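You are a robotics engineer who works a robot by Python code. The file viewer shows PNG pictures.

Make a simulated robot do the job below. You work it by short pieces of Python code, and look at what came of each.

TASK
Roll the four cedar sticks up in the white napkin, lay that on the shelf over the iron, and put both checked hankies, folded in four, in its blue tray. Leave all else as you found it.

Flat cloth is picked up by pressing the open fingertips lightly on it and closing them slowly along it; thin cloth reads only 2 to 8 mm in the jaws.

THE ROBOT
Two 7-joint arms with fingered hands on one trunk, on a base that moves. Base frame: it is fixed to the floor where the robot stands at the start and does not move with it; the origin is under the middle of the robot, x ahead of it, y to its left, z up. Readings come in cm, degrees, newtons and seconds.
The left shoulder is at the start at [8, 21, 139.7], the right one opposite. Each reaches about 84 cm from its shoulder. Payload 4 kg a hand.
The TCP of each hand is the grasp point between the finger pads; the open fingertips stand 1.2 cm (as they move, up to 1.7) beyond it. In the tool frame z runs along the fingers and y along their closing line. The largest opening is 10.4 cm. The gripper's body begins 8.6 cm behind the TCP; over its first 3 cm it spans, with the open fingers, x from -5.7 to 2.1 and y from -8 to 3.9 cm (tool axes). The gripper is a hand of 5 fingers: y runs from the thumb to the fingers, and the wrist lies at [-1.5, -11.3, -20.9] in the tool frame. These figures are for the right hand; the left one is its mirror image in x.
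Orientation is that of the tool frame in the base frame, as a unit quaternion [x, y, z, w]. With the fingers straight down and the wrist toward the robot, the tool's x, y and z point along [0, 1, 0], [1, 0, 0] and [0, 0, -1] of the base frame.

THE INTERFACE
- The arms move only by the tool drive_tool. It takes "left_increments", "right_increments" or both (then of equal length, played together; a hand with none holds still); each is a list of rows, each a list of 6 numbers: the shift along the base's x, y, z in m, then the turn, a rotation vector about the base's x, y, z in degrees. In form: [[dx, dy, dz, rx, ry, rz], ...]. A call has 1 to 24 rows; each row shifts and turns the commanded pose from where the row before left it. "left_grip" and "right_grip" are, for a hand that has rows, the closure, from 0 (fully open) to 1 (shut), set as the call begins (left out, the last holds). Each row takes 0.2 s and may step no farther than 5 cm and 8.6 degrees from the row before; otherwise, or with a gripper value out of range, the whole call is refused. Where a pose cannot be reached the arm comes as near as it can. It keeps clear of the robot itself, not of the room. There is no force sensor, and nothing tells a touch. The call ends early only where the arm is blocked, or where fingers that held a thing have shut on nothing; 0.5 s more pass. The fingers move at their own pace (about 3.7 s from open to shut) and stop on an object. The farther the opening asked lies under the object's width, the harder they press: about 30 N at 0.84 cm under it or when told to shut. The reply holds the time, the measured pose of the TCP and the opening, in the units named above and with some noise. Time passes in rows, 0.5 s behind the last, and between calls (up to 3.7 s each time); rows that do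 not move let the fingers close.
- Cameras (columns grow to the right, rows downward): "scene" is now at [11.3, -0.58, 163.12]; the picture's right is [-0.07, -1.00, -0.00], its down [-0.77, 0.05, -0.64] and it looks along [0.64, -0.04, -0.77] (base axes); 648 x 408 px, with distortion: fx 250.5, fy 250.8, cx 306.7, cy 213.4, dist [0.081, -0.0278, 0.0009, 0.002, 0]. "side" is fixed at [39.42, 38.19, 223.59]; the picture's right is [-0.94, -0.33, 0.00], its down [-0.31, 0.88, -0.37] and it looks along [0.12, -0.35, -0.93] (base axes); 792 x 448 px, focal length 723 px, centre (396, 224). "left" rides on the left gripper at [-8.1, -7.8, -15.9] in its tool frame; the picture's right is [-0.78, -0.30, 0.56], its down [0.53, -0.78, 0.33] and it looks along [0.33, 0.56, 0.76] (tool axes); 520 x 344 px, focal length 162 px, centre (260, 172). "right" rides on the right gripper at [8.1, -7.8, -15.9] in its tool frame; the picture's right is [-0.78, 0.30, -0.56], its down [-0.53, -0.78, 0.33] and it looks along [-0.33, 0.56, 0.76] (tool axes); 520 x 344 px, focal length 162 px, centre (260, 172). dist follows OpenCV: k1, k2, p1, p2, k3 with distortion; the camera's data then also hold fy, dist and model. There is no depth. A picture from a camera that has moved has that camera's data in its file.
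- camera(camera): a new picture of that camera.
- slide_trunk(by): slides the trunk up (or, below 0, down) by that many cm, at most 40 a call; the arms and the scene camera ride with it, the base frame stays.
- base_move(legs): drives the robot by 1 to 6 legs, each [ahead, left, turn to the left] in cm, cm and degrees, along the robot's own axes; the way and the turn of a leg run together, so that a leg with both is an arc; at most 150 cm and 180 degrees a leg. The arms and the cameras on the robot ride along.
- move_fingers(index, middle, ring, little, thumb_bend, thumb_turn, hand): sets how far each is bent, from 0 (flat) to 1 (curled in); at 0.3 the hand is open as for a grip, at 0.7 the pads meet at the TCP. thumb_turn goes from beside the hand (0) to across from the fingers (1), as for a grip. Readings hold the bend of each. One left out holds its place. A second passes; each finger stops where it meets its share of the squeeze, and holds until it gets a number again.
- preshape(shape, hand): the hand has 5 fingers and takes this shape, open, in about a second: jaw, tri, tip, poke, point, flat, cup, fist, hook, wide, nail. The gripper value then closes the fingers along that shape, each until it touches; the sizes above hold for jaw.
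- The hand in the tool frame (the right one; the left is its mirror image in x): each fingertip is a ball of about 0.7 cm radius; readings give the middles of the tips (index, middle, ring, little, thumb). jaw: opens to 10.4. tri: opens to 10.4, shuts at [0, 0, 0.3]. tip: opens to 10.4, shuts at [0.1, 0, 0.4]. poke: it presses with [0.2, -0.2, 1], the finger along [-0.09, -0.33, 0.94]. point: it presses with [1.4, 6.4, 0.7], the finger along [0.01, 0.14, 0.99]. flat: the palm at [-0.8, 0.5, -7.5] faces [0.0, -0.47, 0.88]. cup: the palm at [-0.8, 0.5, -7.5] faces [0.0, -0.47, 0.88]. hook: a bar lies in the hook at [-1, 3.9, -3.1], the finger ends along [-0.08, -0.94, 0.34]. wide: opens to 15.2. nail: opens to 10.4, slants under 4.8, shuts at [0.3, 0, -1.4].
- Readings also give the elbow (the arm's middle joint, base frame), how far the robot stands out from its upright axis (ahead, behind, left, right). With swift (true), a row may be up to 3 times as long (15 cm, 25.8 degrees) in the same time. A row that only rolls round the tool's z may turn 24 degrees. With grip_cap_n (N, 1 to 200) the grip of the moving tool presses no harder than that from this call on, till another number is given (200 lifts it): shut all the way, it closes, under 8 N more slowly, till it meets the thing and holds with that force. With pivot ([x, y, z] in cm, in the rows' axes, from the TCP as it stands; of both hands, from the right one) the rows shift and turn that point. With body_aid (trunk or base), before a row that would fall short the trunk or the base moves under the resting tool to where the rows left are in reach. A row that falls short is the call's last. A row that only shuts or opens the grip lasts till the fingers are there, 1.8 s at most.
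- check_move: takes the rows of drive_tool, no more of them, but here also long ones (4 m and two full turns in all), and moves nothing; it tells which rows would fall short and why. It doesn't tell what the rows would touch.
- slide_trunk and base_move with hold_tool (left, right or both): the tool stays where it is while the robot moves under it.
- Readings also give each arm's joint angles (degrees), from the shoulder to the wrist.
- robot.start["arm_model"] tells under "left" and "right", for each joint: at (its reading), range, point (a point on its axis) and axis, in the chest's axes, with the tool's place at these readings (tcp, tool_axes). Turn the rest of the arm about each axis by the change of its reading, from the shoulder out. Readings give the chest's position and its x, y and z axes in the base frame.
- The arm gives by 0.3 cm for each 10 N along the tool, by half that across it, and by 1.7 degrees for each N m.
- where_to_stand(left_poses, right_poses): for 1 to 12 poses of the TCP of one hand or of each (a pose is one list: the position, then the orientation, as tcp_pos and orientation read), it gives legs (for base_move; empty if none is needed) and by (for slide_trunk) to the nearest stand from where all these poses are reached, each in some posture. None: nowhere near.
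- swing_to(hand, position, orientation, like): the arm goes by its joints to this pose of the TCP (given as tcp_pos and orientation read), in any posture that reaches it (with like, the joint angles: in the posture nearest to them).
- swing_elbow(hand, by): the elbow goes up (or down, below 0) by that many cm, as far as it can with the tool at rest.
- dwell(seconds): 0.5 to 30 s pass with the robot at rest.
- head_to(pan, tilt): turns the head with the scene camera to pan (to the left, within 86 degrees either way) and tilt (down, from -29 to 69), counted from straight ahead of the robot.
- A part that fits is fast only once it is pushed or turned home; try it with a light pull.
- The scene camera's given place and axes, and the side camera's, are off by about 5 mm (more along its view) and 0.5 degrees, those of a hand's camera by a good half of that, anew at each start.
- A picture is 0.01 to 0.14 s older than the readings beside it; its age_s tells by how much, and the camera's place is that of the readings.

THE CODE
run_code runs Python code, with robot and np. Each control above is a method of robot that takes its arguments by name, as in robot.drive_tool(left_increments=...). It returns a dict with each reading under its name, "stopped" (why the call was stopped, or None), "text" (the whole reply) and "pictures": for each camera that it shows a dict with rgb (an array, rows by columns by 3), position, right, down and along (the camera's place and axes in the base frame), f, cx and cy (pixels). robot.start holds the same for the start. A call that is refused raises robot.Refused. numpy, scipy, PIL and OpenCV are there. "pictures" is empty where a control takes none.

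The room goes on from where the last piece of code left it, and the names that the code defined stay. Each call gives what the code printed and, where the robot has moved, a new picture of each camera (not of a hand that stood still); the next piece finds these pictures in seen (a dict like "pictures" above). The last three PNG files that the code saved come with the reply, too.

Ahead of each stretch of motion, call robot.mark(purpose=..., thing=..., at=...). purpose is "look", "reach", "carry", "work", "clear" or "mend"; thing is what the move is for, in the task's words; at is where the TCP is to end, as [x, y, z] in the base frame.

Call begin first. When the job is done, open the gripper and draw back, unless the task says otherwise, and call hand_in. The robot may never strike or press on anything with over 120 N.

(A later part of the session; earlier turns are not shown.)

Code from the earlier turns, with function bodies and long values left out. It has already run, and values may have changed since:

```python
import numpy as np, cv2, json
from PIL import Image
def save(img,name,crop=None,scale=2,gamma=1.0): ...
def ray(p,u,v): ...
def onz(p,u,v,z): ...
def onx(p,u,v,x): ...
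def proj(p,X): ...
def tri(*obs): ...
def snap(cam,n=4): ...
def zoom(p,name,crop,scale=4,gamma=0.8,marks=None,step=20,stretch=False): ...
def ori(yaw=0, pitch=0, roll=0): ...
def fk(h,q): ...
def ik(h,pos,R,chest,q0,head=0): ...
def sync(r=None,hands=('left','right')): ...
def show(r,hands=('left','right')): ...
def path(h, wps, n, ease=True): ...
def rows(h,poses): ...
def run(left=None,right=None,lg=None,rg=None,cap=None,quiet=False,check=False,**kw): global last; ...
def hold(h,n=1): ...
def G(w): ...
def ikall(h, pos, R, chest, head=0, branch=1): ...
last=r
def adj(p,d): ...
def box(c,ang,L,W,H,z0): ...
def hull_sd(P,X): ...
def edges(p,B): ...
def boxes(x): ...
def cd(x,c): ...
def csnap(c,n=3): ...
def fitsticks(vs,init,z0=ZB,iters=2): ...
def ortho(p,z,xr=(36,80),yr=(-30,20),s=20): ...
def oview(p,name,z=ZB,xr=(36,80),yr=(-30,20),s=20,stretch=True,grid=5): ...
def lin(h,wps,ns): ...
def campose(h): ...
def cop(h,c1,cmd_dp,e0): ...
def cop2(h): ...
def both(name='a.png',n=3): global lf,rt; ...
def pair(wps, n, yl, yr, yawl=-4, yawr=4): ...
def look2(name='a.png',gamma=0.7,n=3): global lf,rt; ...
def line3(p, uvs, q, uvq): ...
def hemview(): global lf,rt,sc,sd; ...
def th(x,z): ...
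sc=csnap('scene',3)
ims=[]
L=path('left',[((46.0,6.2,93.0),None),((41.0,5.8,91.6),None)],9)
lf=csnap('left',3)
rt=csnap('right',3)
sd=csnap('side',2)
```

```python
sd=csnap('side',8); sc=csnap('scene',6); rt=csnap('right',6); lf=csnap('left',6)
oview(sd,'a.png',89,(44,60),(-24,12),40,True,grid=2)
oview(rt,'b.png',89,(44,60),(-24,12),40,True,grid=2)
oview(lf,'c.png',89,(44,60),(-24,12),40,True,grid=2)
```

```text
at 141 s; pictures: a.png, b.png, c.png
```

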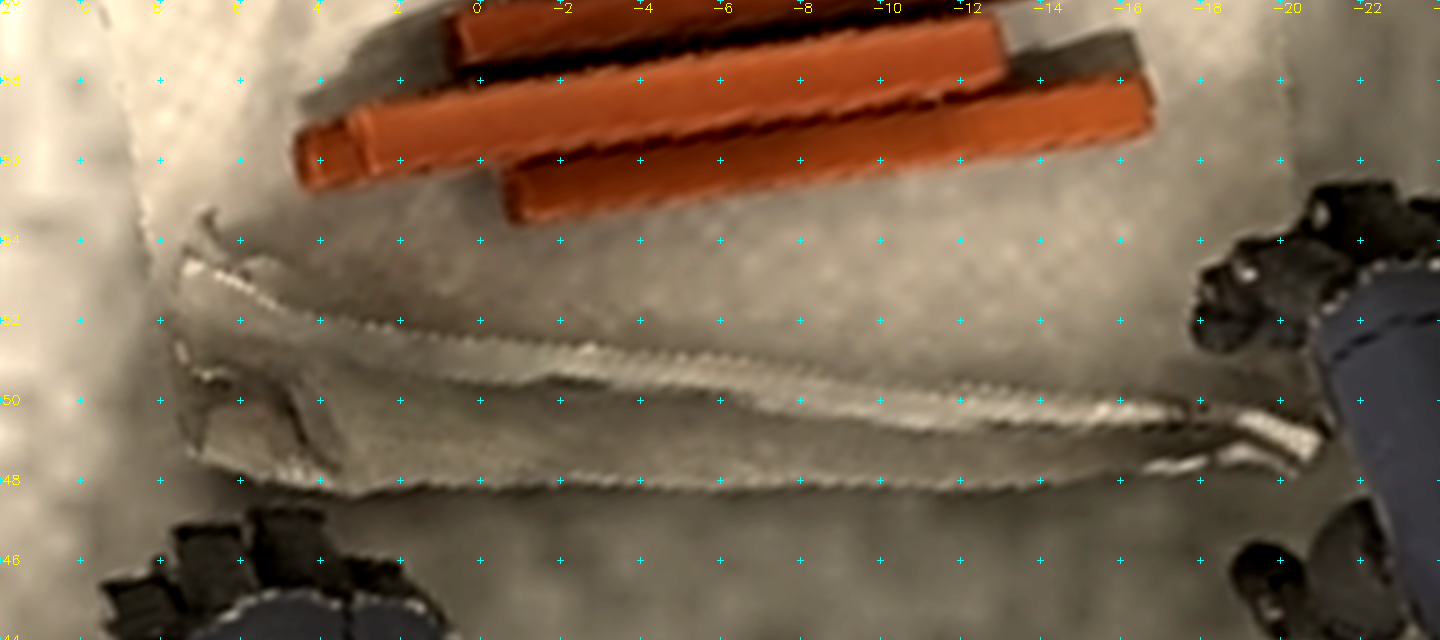

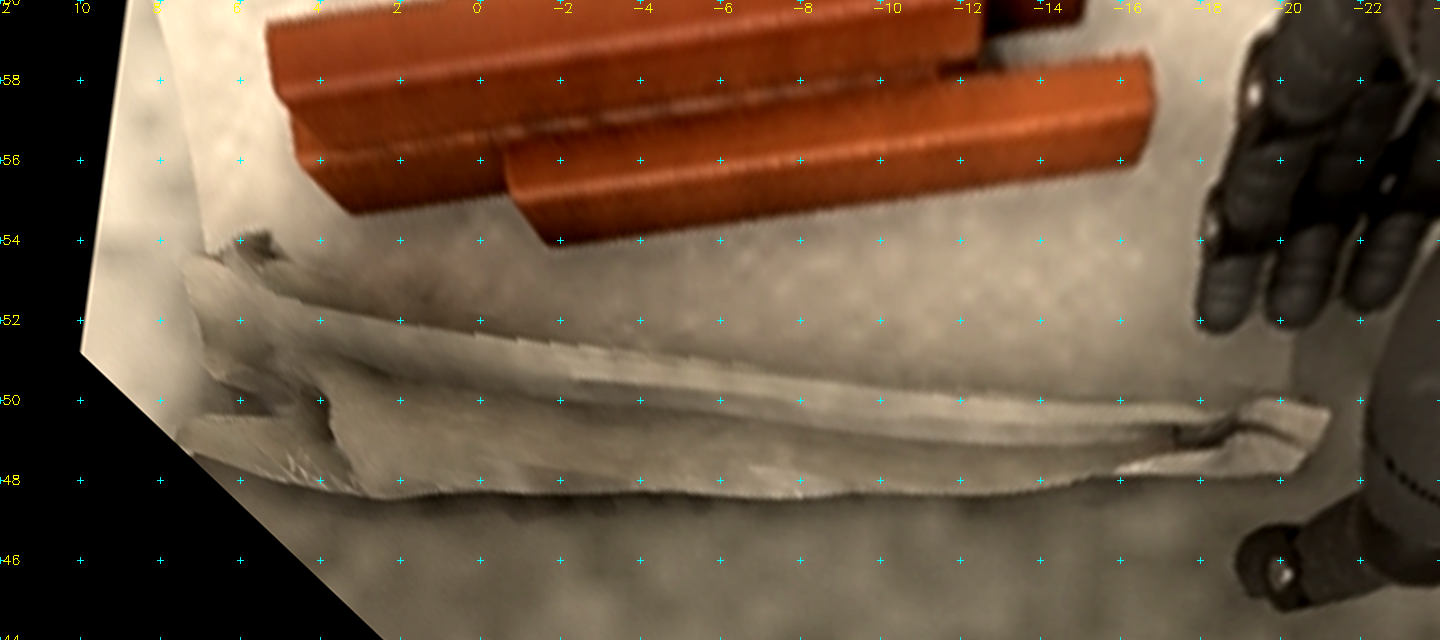

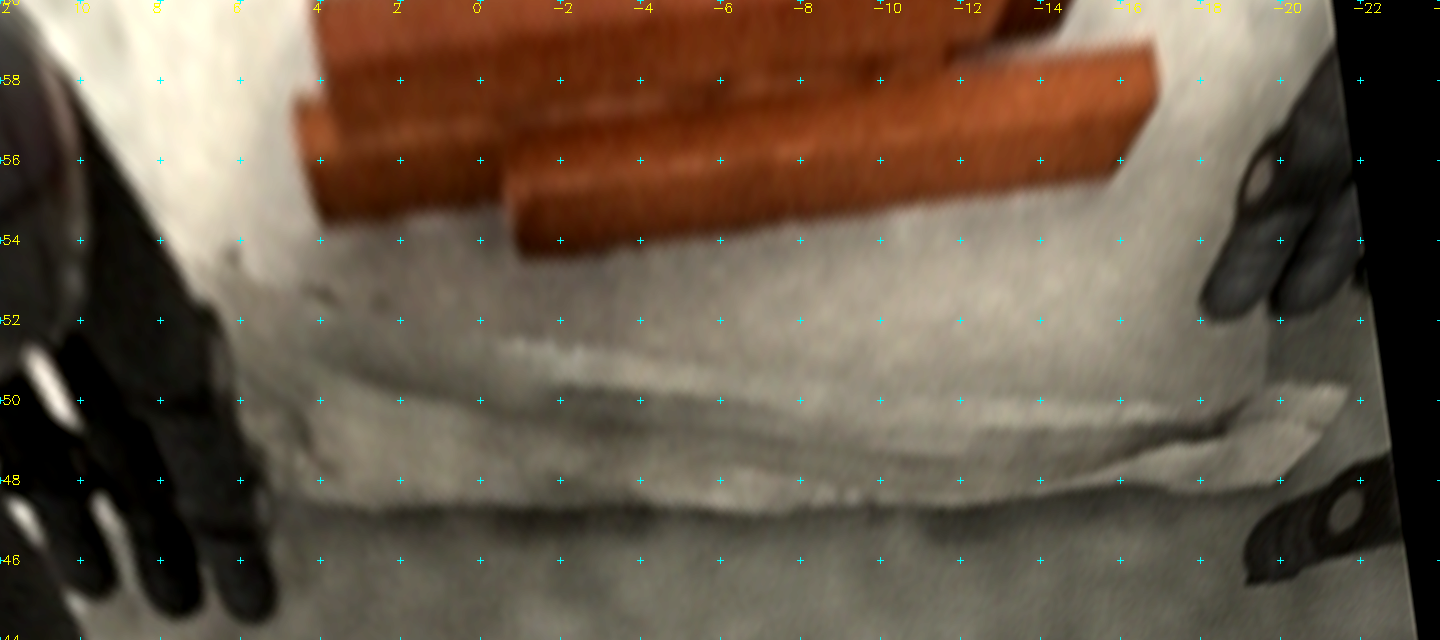

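```python
robot.mark(purpose='mend',thing='white napkin (smooth out the near edge)',at=[55.3,6.5,88.9])
YL,YR=10,5
L=path('left',[((48,6.2,93.0),ori(5,-1)),((55.2,6.5,91.5),ori(YL,-3)),((55.3,6.5,89.5),ori(YL,-3)),((55.3,6.5,88.92),ori(YL,-3))],[4,4,3,2])
Rr=path('right',[((50.0,-18.0,92.3),ori(4,-1)),((51.8,-16.5,91.5),ori(YR,-2)),((51.8,-16.5,89.5),ori(YR,-2)),((51.8,-16.5,88.95),ori(YR,-2))],[3,5,3,2])
run(left=L,right=Rr,check=True)
r=run(left=L,right=Rr,lg=G(0.5),rg=G(0.5))
both()
sd=csnap('side',2); oview(sd,'b.png',88.5,(34,76),(-30,20),18,True)
```

```text
left rows 13 max step 2.37 2.26
right rows 13 max step 0.93 0.33
every row is in reach
left fingertips at the last pose, as now bent (base frame): [[58.2, 6.3, 88.3], [57.9, 8.0, 88.3], [57.6, 9.7, 88.6], [57.7, 11.1, 89.9], [52.1, 5.9, 88.7]]
right fingertips at the last pose, as now bent (base frame): [[54.7, -15.6, 88.4], [54.8, -17.3, 88.4], [55.1, -19.0, 88.8], [55.4, -20.5, 90.0], [48.6, -16.8, 88.7]]
t 143.5 stopped None
left [55.25, 6.45, 89.22] err [-0.05 -0.05  0.3 ] [-0.  -0.2 -0.1] w 0.62 bend [0.69, 0.68, 0.68, 0.68, 0.68, 1.0]
   tips [[-0.59, 0.86, 0.38], [1.0, 0.98, 0.38], [2.78, 1.04, -0.08], [4.31, 1.23, -1.23], [0.04, -0.91, 0.31]] q [38.4, 40.5, -76.2, 94.9, 12.8, -81.8, 53.2] elb [24.8, 27.3, 102.7]
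right [51.75, -16.47, 89.18] err [-0.05  0.03  0.23] [0.1 0.1 0.1] w 0.43 bend [0.69, 0.68, 0.68, 0.68, 0.68, 1.0]
   tips [[0.6, 0.88, 0.42], [-1.12, 0.94, 0.48], [-2.88, 1.0, 0.08], [-4.25, 1.22, -1.17], [0.0, -1.15, 0.38]] q [39.2, 65.3, -103.8, 100.9, -150.0, 67.4, -109.8] elb [30.8, -47.0, 113.7]
at 144 s; pictures: scene, right, left, side, a.png, b.png
```

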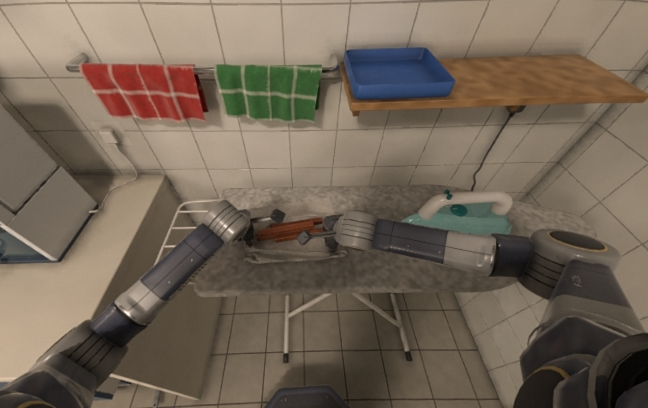

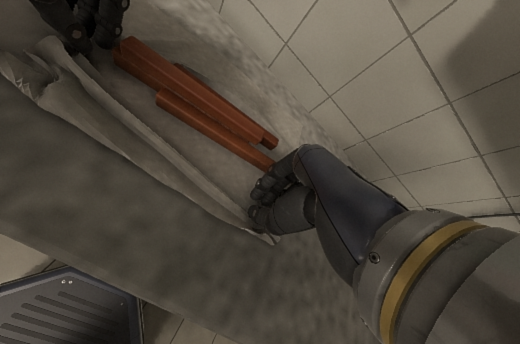

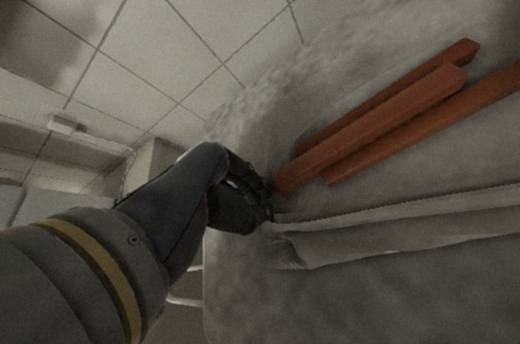

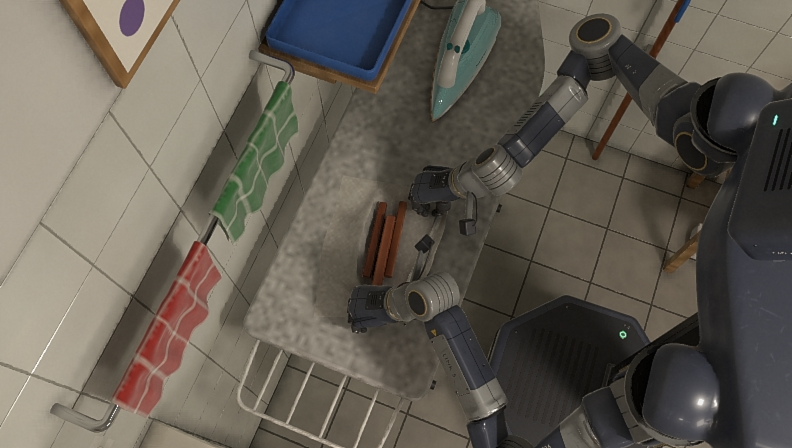

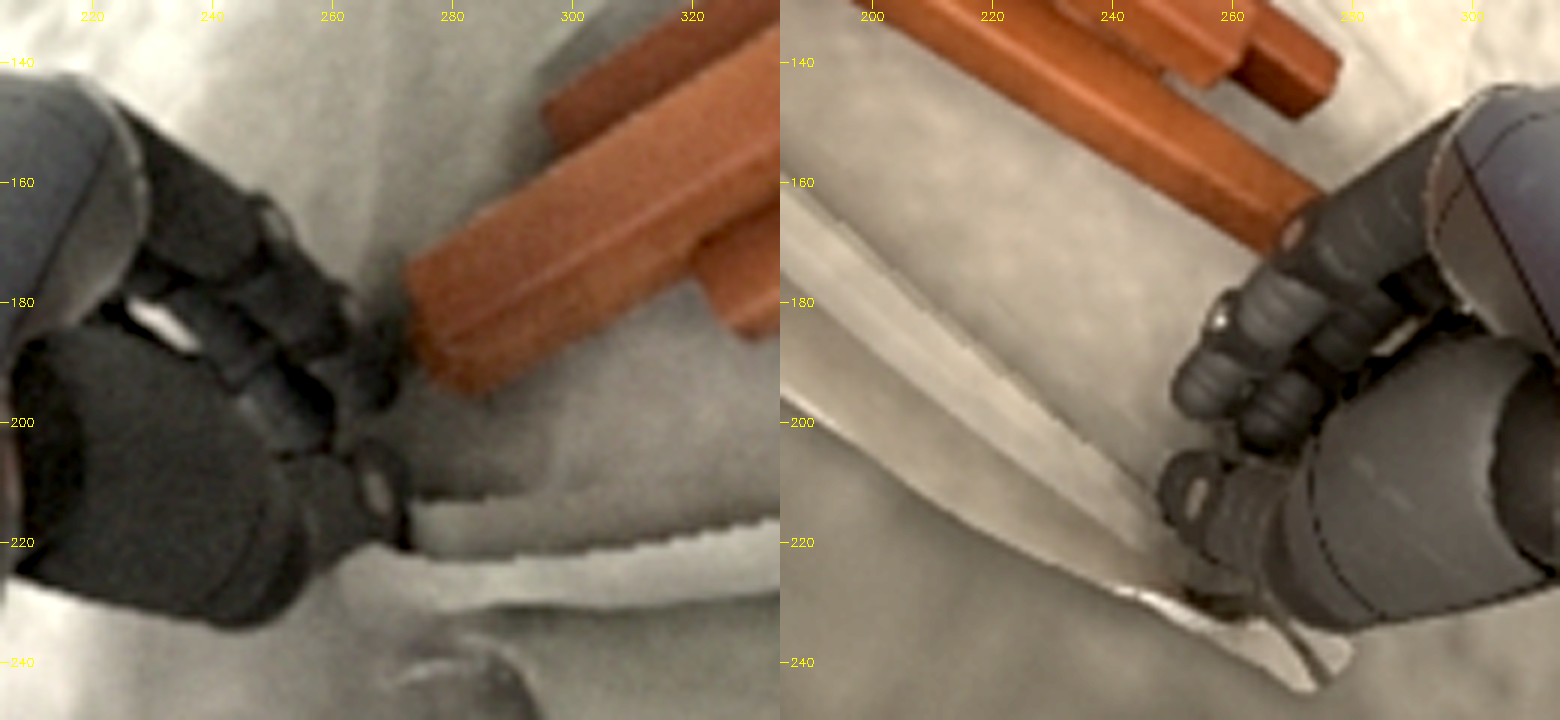

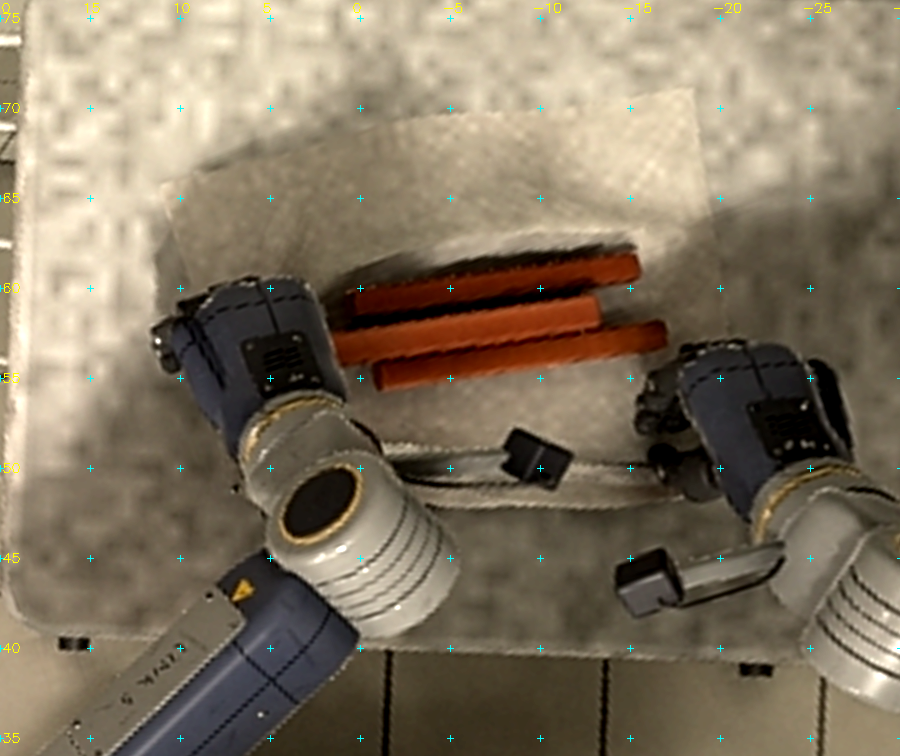

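```python
dL=np.array([np.cos(np.radians(YL)),np.sin(np.radians(YL)),0]); dR=np.array([np.cos(np.radians(YR)),np.sin(np.radians(YR)),0])
L0=np.array([55.3,6.5,88.92]); R0_=np.array([51.8,-16.5,88.95])
L=lin('left',[(L0-2.45*dL+[0,0,0.02],ori(YL,-1.4))],[9]); Rr=lin('right',[(R0_-2.45*dR,ori(YR,-0.6))],[9])
r=run(left=L,right=Rr,lg=G(5.5),rg=G(5.5))
look2()
sd=csnap('side',2); oview(sd,'b.png',88.5,(34,76),(-30,20),18,True)
```

```text
t 145.9 stopped None
left [52.97, 6.02, 89.29] err [ 0.08 -0.05  0.35] [ 0.3 -0.6  0.2] w 5.67 bend [0.48, 0.47, 0.49, 0.49, 0.49, 1.0]
   tips [[-0.58, 3.6, 0.43], [1.09, 3.66, 0.36], [2.89, 3.48, 0.16], [4.21, 3.73, -1.3], [0.04, -3.44, 0.24]] q [42.2, 36.4, -80.2, 100.7, 7.2, -83.4, 54.6] elb [22.7, 27.2, 101.4]
right [49.53, -16.66, 89.14] err [0.17 0.05 0.19] [ 0.  -0.3  0.1] w 2.54 bend [0.66, 0.57, 0.66, 0.66, 0.6, 1.0]
   tips [[0.62, 1.25, 0.24], [-1.11, 2.32, 0.45], [-2.76, 1.33, 0.05], [-4.31, 1.52, -1.16], [-0.07, -2.19, 0.3]] q [42.2, 64.1, -107.2, 106.4, -155.4, 69.1, -106.0] elb [29.7, -47.8, 113.2]
at 147 s; pictures: scene, right, left, side, a.png, b.png
```

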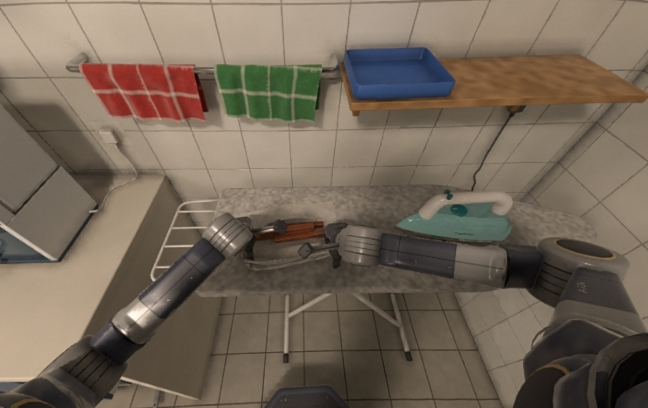

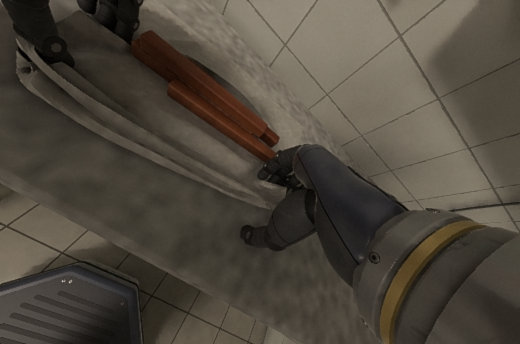

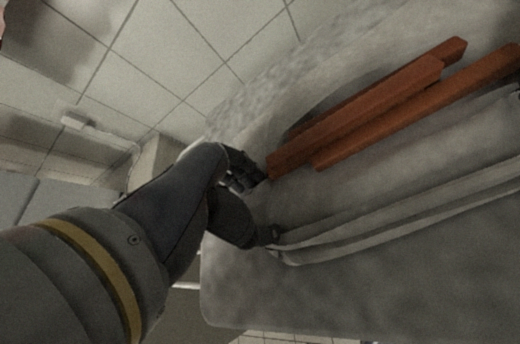

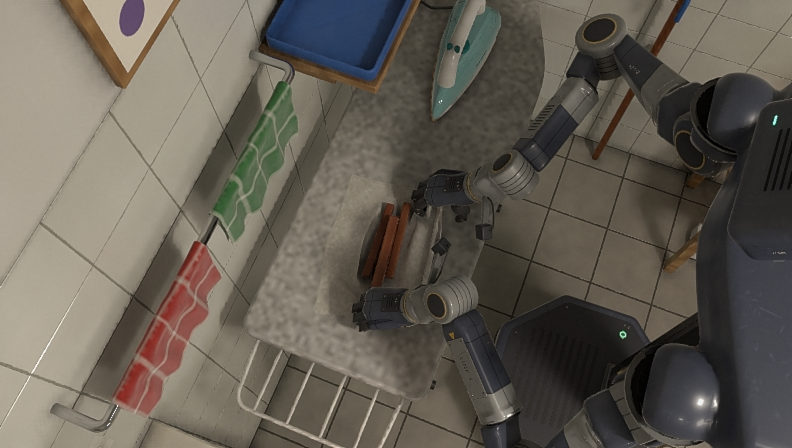

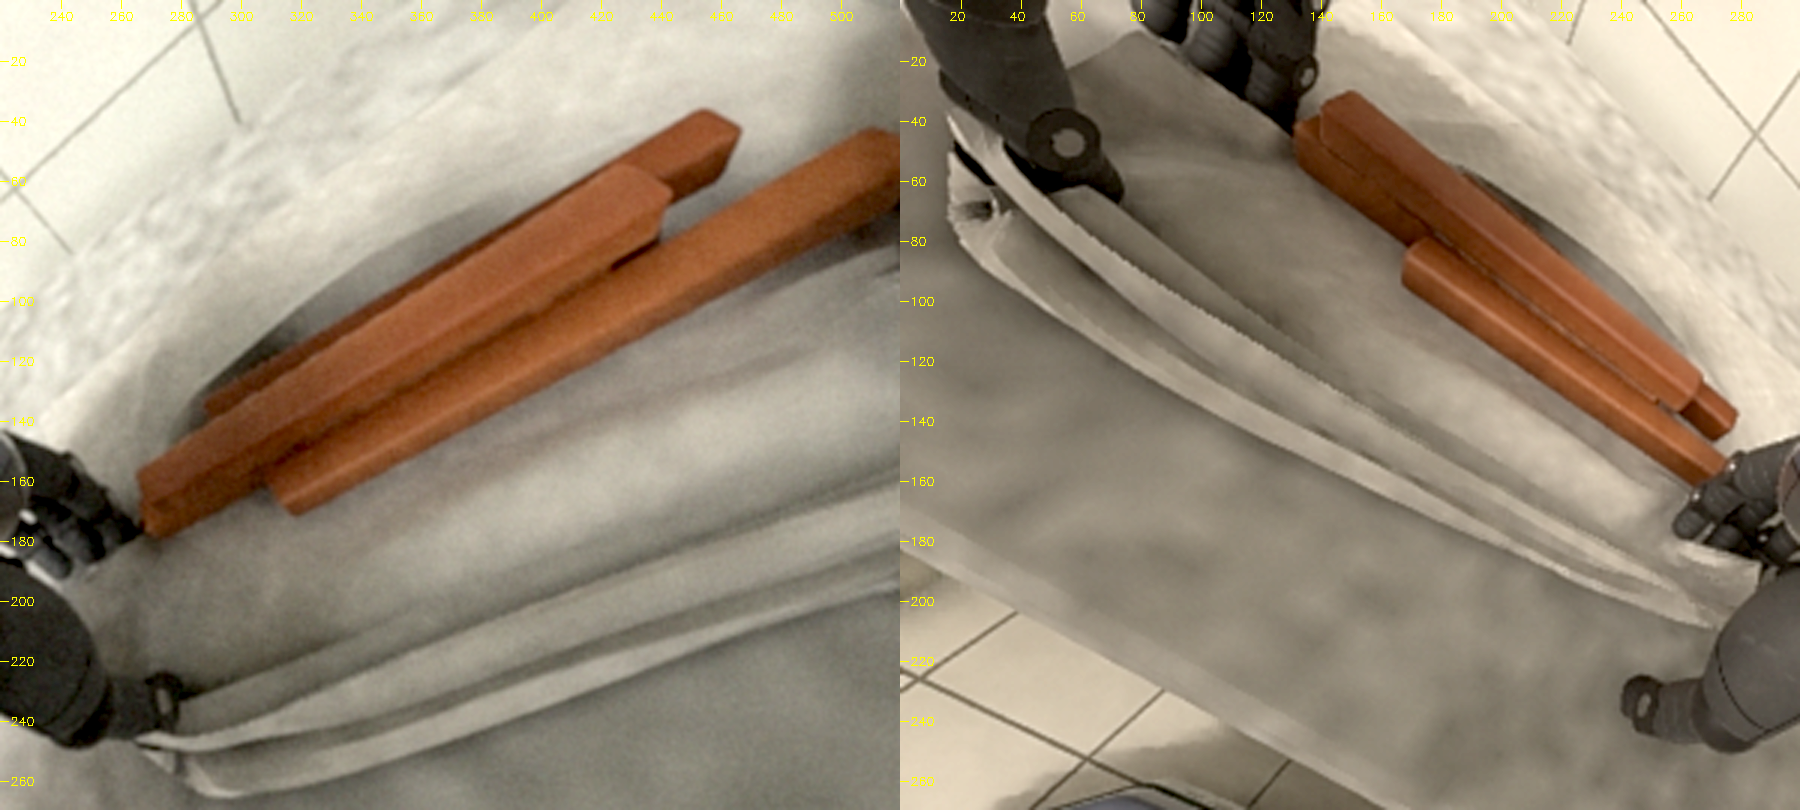

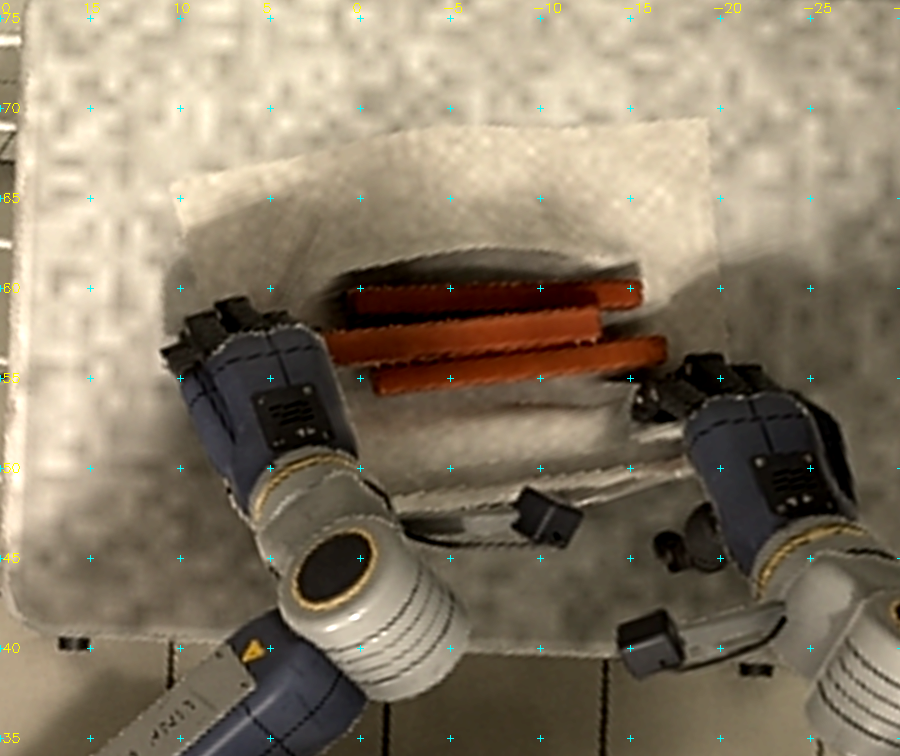

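```python
lf=csnap('left',5); rt=csnap('right',5); sc=csnap('scene',5)
r=robot.camera(camera='side'); 
try: show(r)
except Exception as e: print(r.keys())
zoom(rt,'a.png',(0,0,150,130),8,stretch=True,gamma=0.7)
zoom(rt,'b.png',(180,130,320,255),8,stretch=True,gamma=0.7)
zoom(lf,'c.png',(220,160,380,290),8,stretch=True,gamma=0.7)
```

```text
dict_keys(['stopped', 'text', 'taken', 'pictures'])
at 147 s; pictures: a.png, b.png, c.png
```

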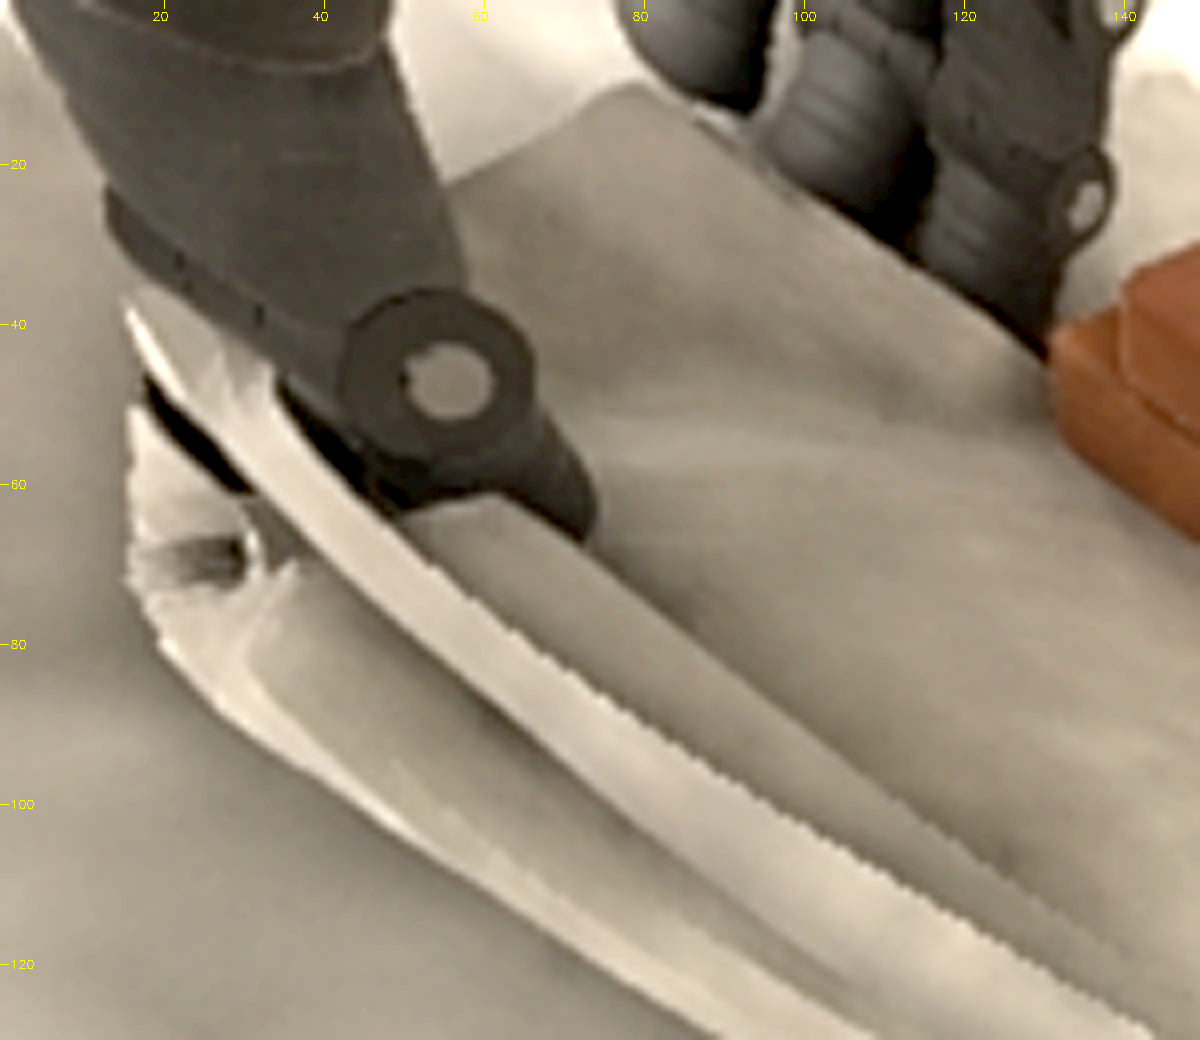

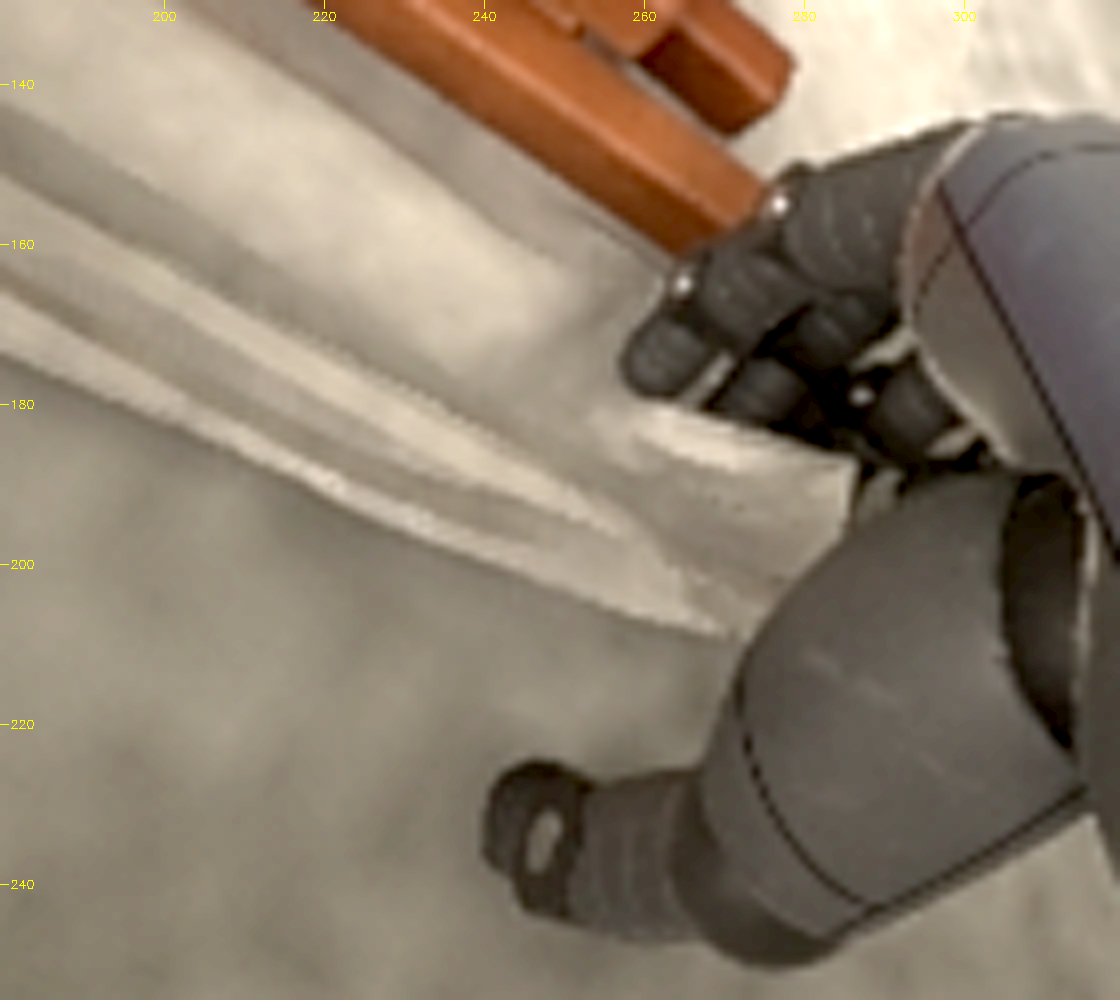

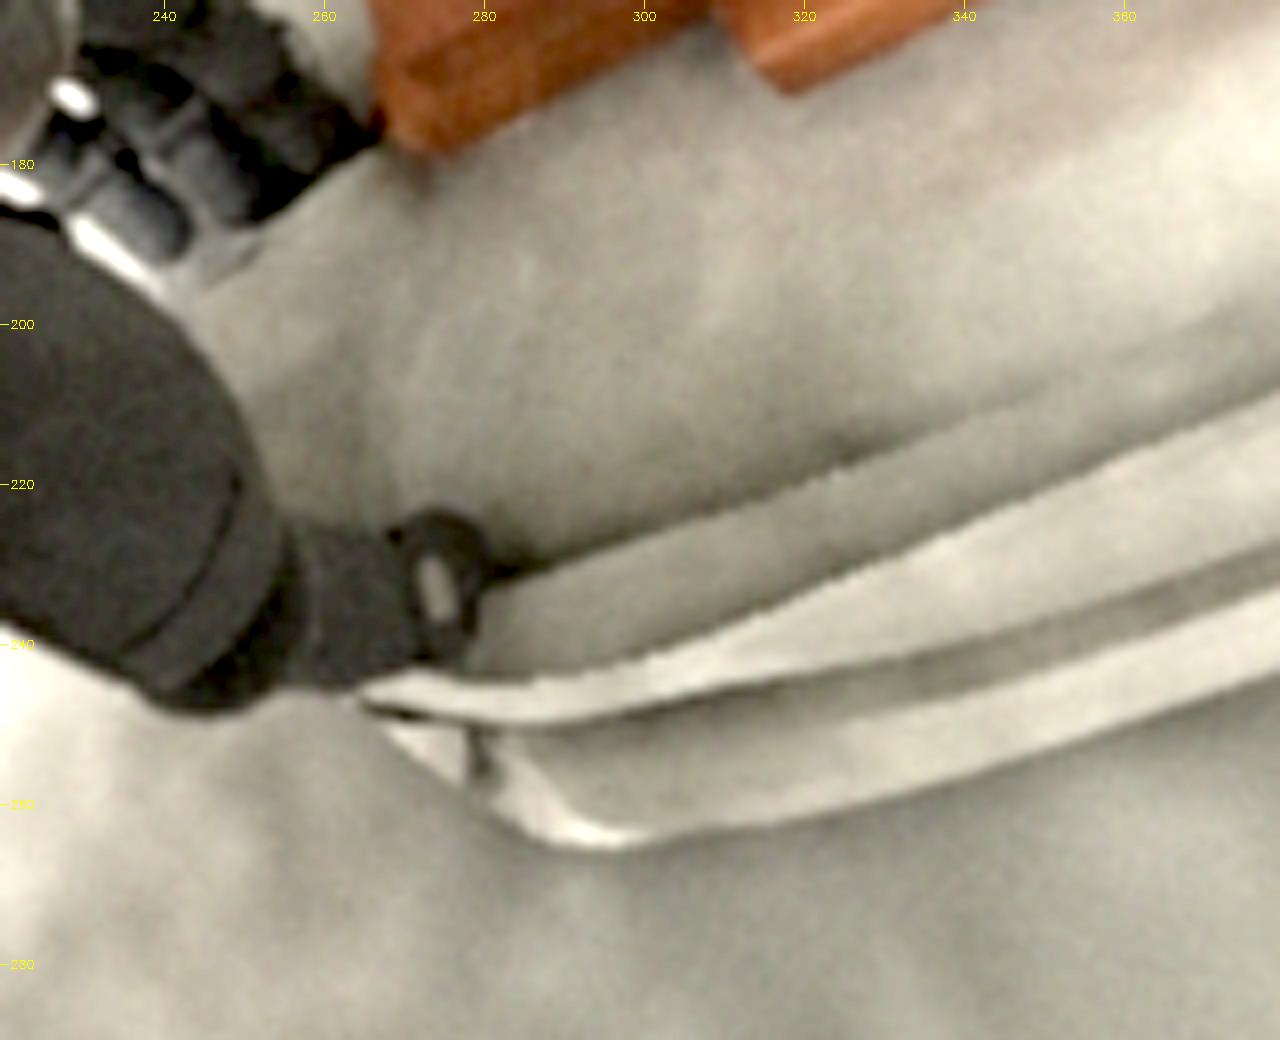

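```python
L=lin('left',[(L0-4.95*dL+[0,0,0.0],ori(YL,-0.7))],[9])
r=run(left=L,lg=0.0); show(r)
look2()
sd=csnap('side',2); oview(sd,'b.png',88.5,(34,76),(-30,20),18,True)
zoom(rt,'c.png',(0,0,150,130),7,stretch=True,gamma=0.7)
```

```text
t 149.4 stopped None
left [50.44, 5.57, 89.16] err [ 0.01 -0.07  0.24] [ 0.2 -0.6  0.2] w 9.94 bend [0.3, 0.3, 0.3, 0.31, 0.33, 0.97]
   tips [[-0.67, 5.92, 0.35], [1.13, 5.85, 0.41], [2.87, 5.98, -0.01], [4.3, 5.66, -1.89], [-0.01, -5.87, 0.27]] q [46.3, 33.4, -85.3, 105.5, 3.6, -85.1, 55.8] elb [20.9, 27.2, 100.6]
t 149.4 stopped None
left [50.44, 5.57, 89.16] err [ 0.01 -0.07  0.24] [ 0.2 -0.6  0.2] w 9.94 bend [0.3, 0.3, 0.3, 0.31, 0.33, 0.97]
   tips [[-0.67, 5.92, 0.35], [1.13, 5.85, 0.41], [2.87, 5.98, -0.01], [4.3, 5.66, -1.89], [-0.01, -5.87, 0.27]] q [46.3, 33.4, -85.3, 105.5, 3.6, -85.1, 55.8] elb [20.9, 27.2, 100.6]
right [49.34, -16.67, 89.12] err [-0.02  0.04  0.17] [ 0.1 -0.2  0.1] w 5.43 bend [0.48, 0.51, 0.49, 0.49, 0.49, 1.0]
   tips [[0.57, 3.48, 0.48], [-1.12, 3.21, 0.33], [-2.82, 3.44, 0.09], [-4.23, 3.73, -1.25], [0.04, -3.54, 0.28]] q [42.4, 64.0, -107.4, 106.7, -155.5, 69.1, -105.8] elb [29.6, -47.9, 113.1]
at 149 s; pictures: scene, right, left, side, a.png, b.png, c.png
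```

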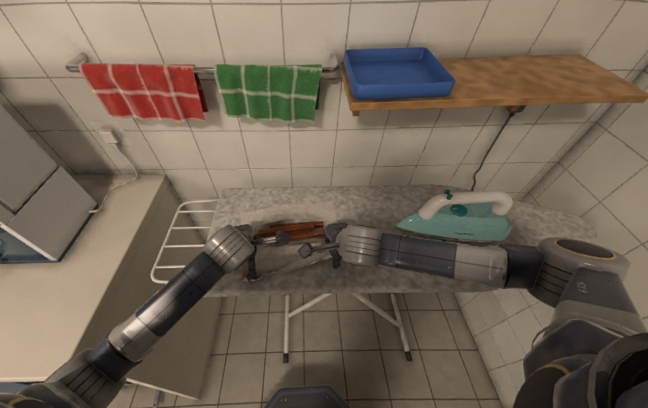

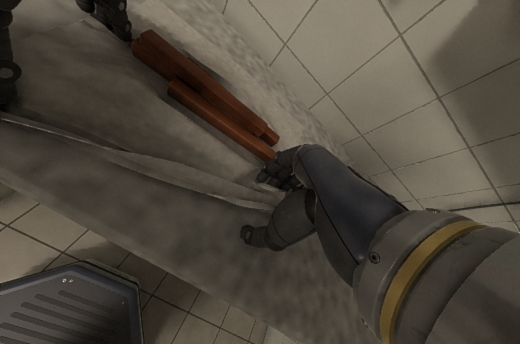

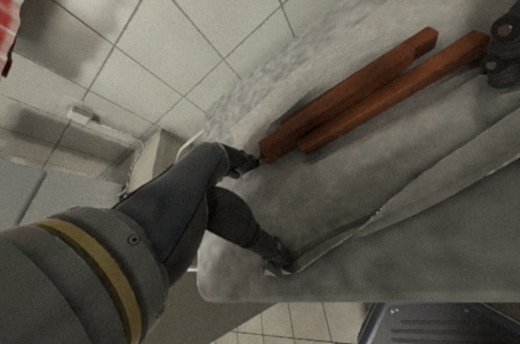

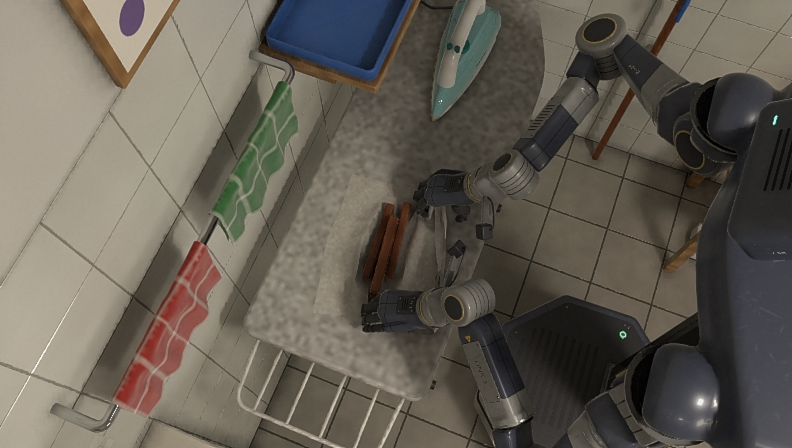

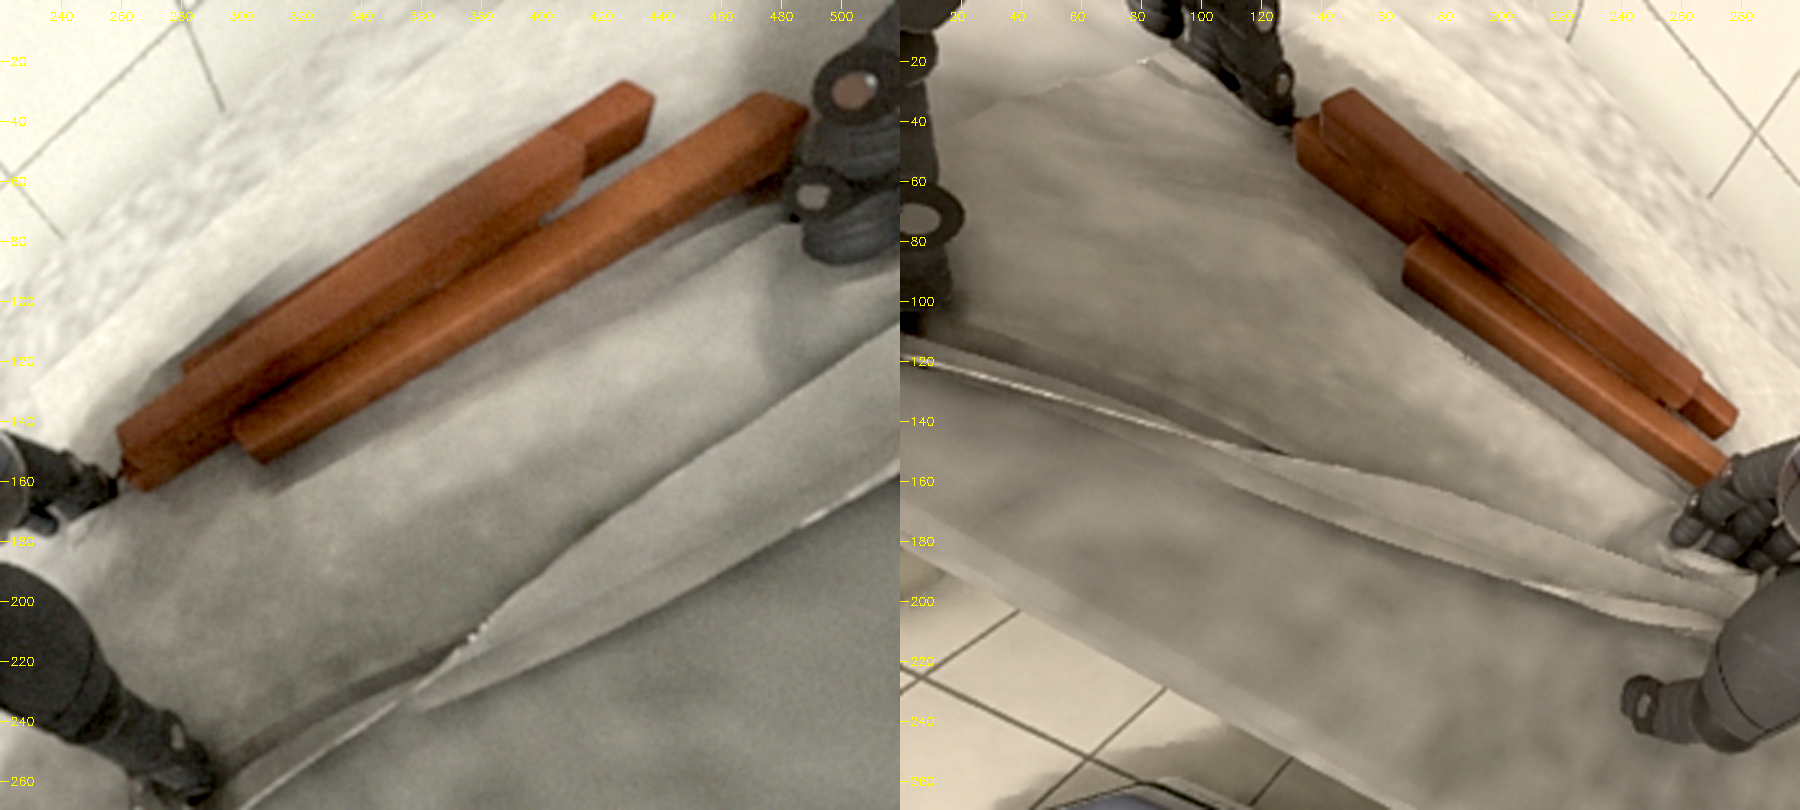

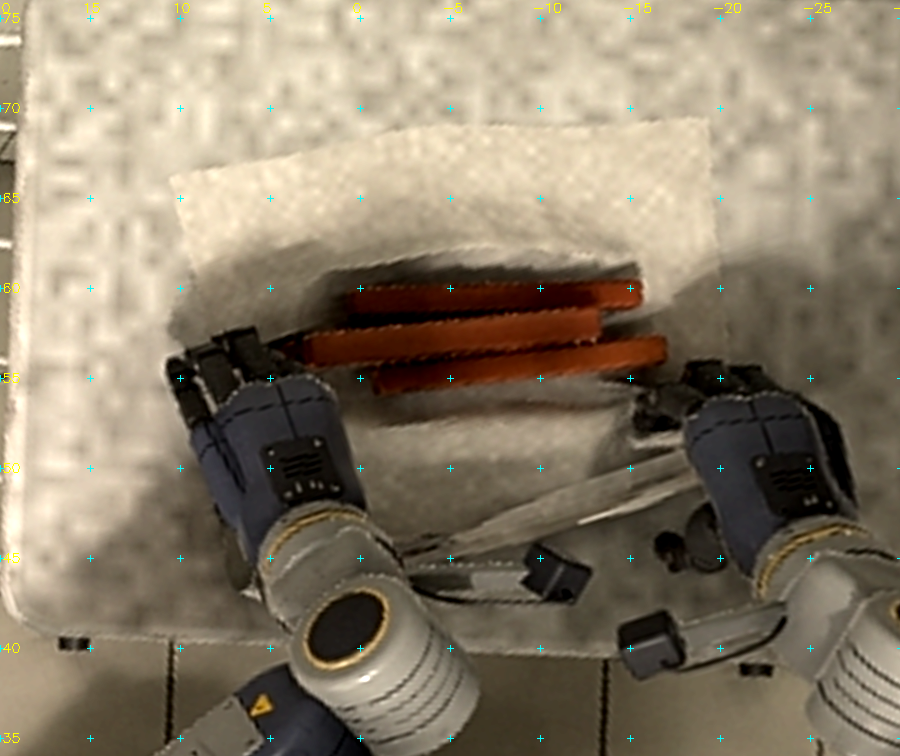

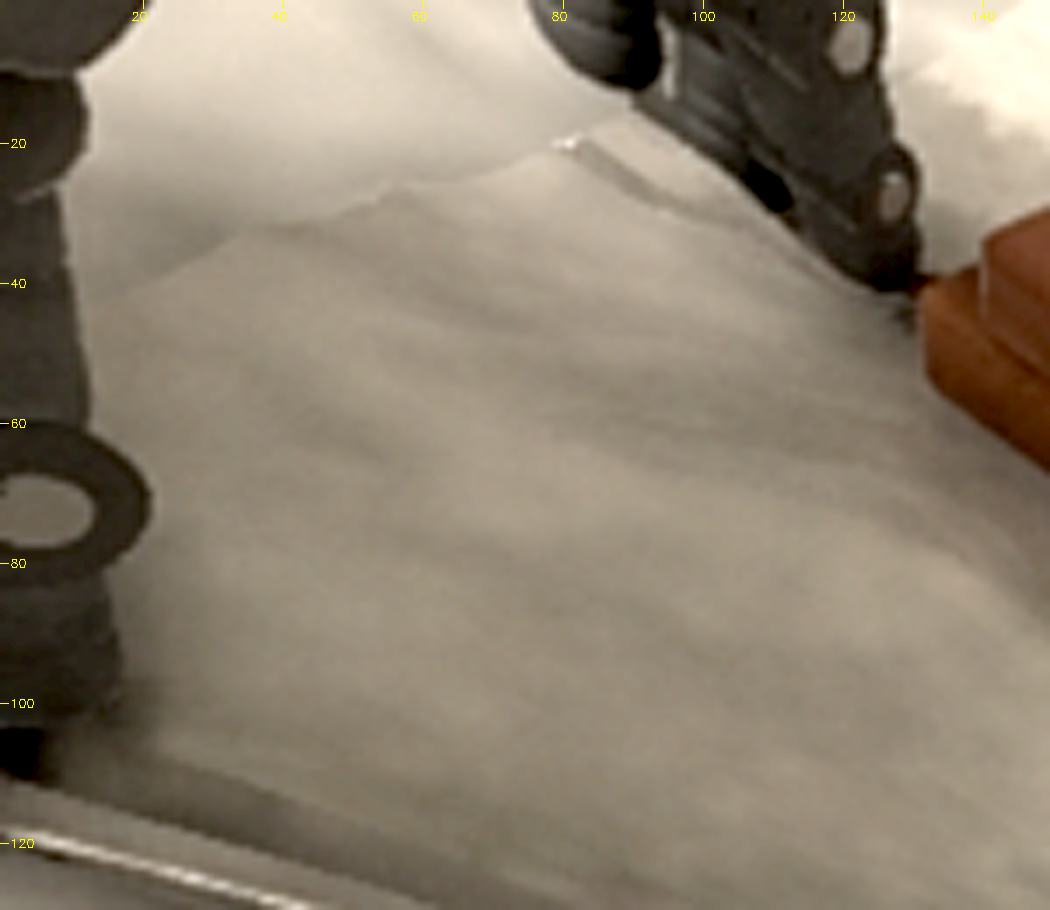

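```python
lf=csnap('left',5); rt=csnap('right',5); sc=csnap('scene',6)
zoom(lf,'a.png',(230,190,400,310),7,stretch=True,gamma=0.7)
zoom(sc,'b.png',(225,215,365,300),9,stretch=True,gamma=0.7)
a=np.vstack([oview(p,None,88.6,(38,58),(-24,12),30,True,grid=2) for p in (lf,rt)]); Image.fromarray(a).save('c.png')
```

```text
at 149 s; pictures: a.png, b.png, c.png
```

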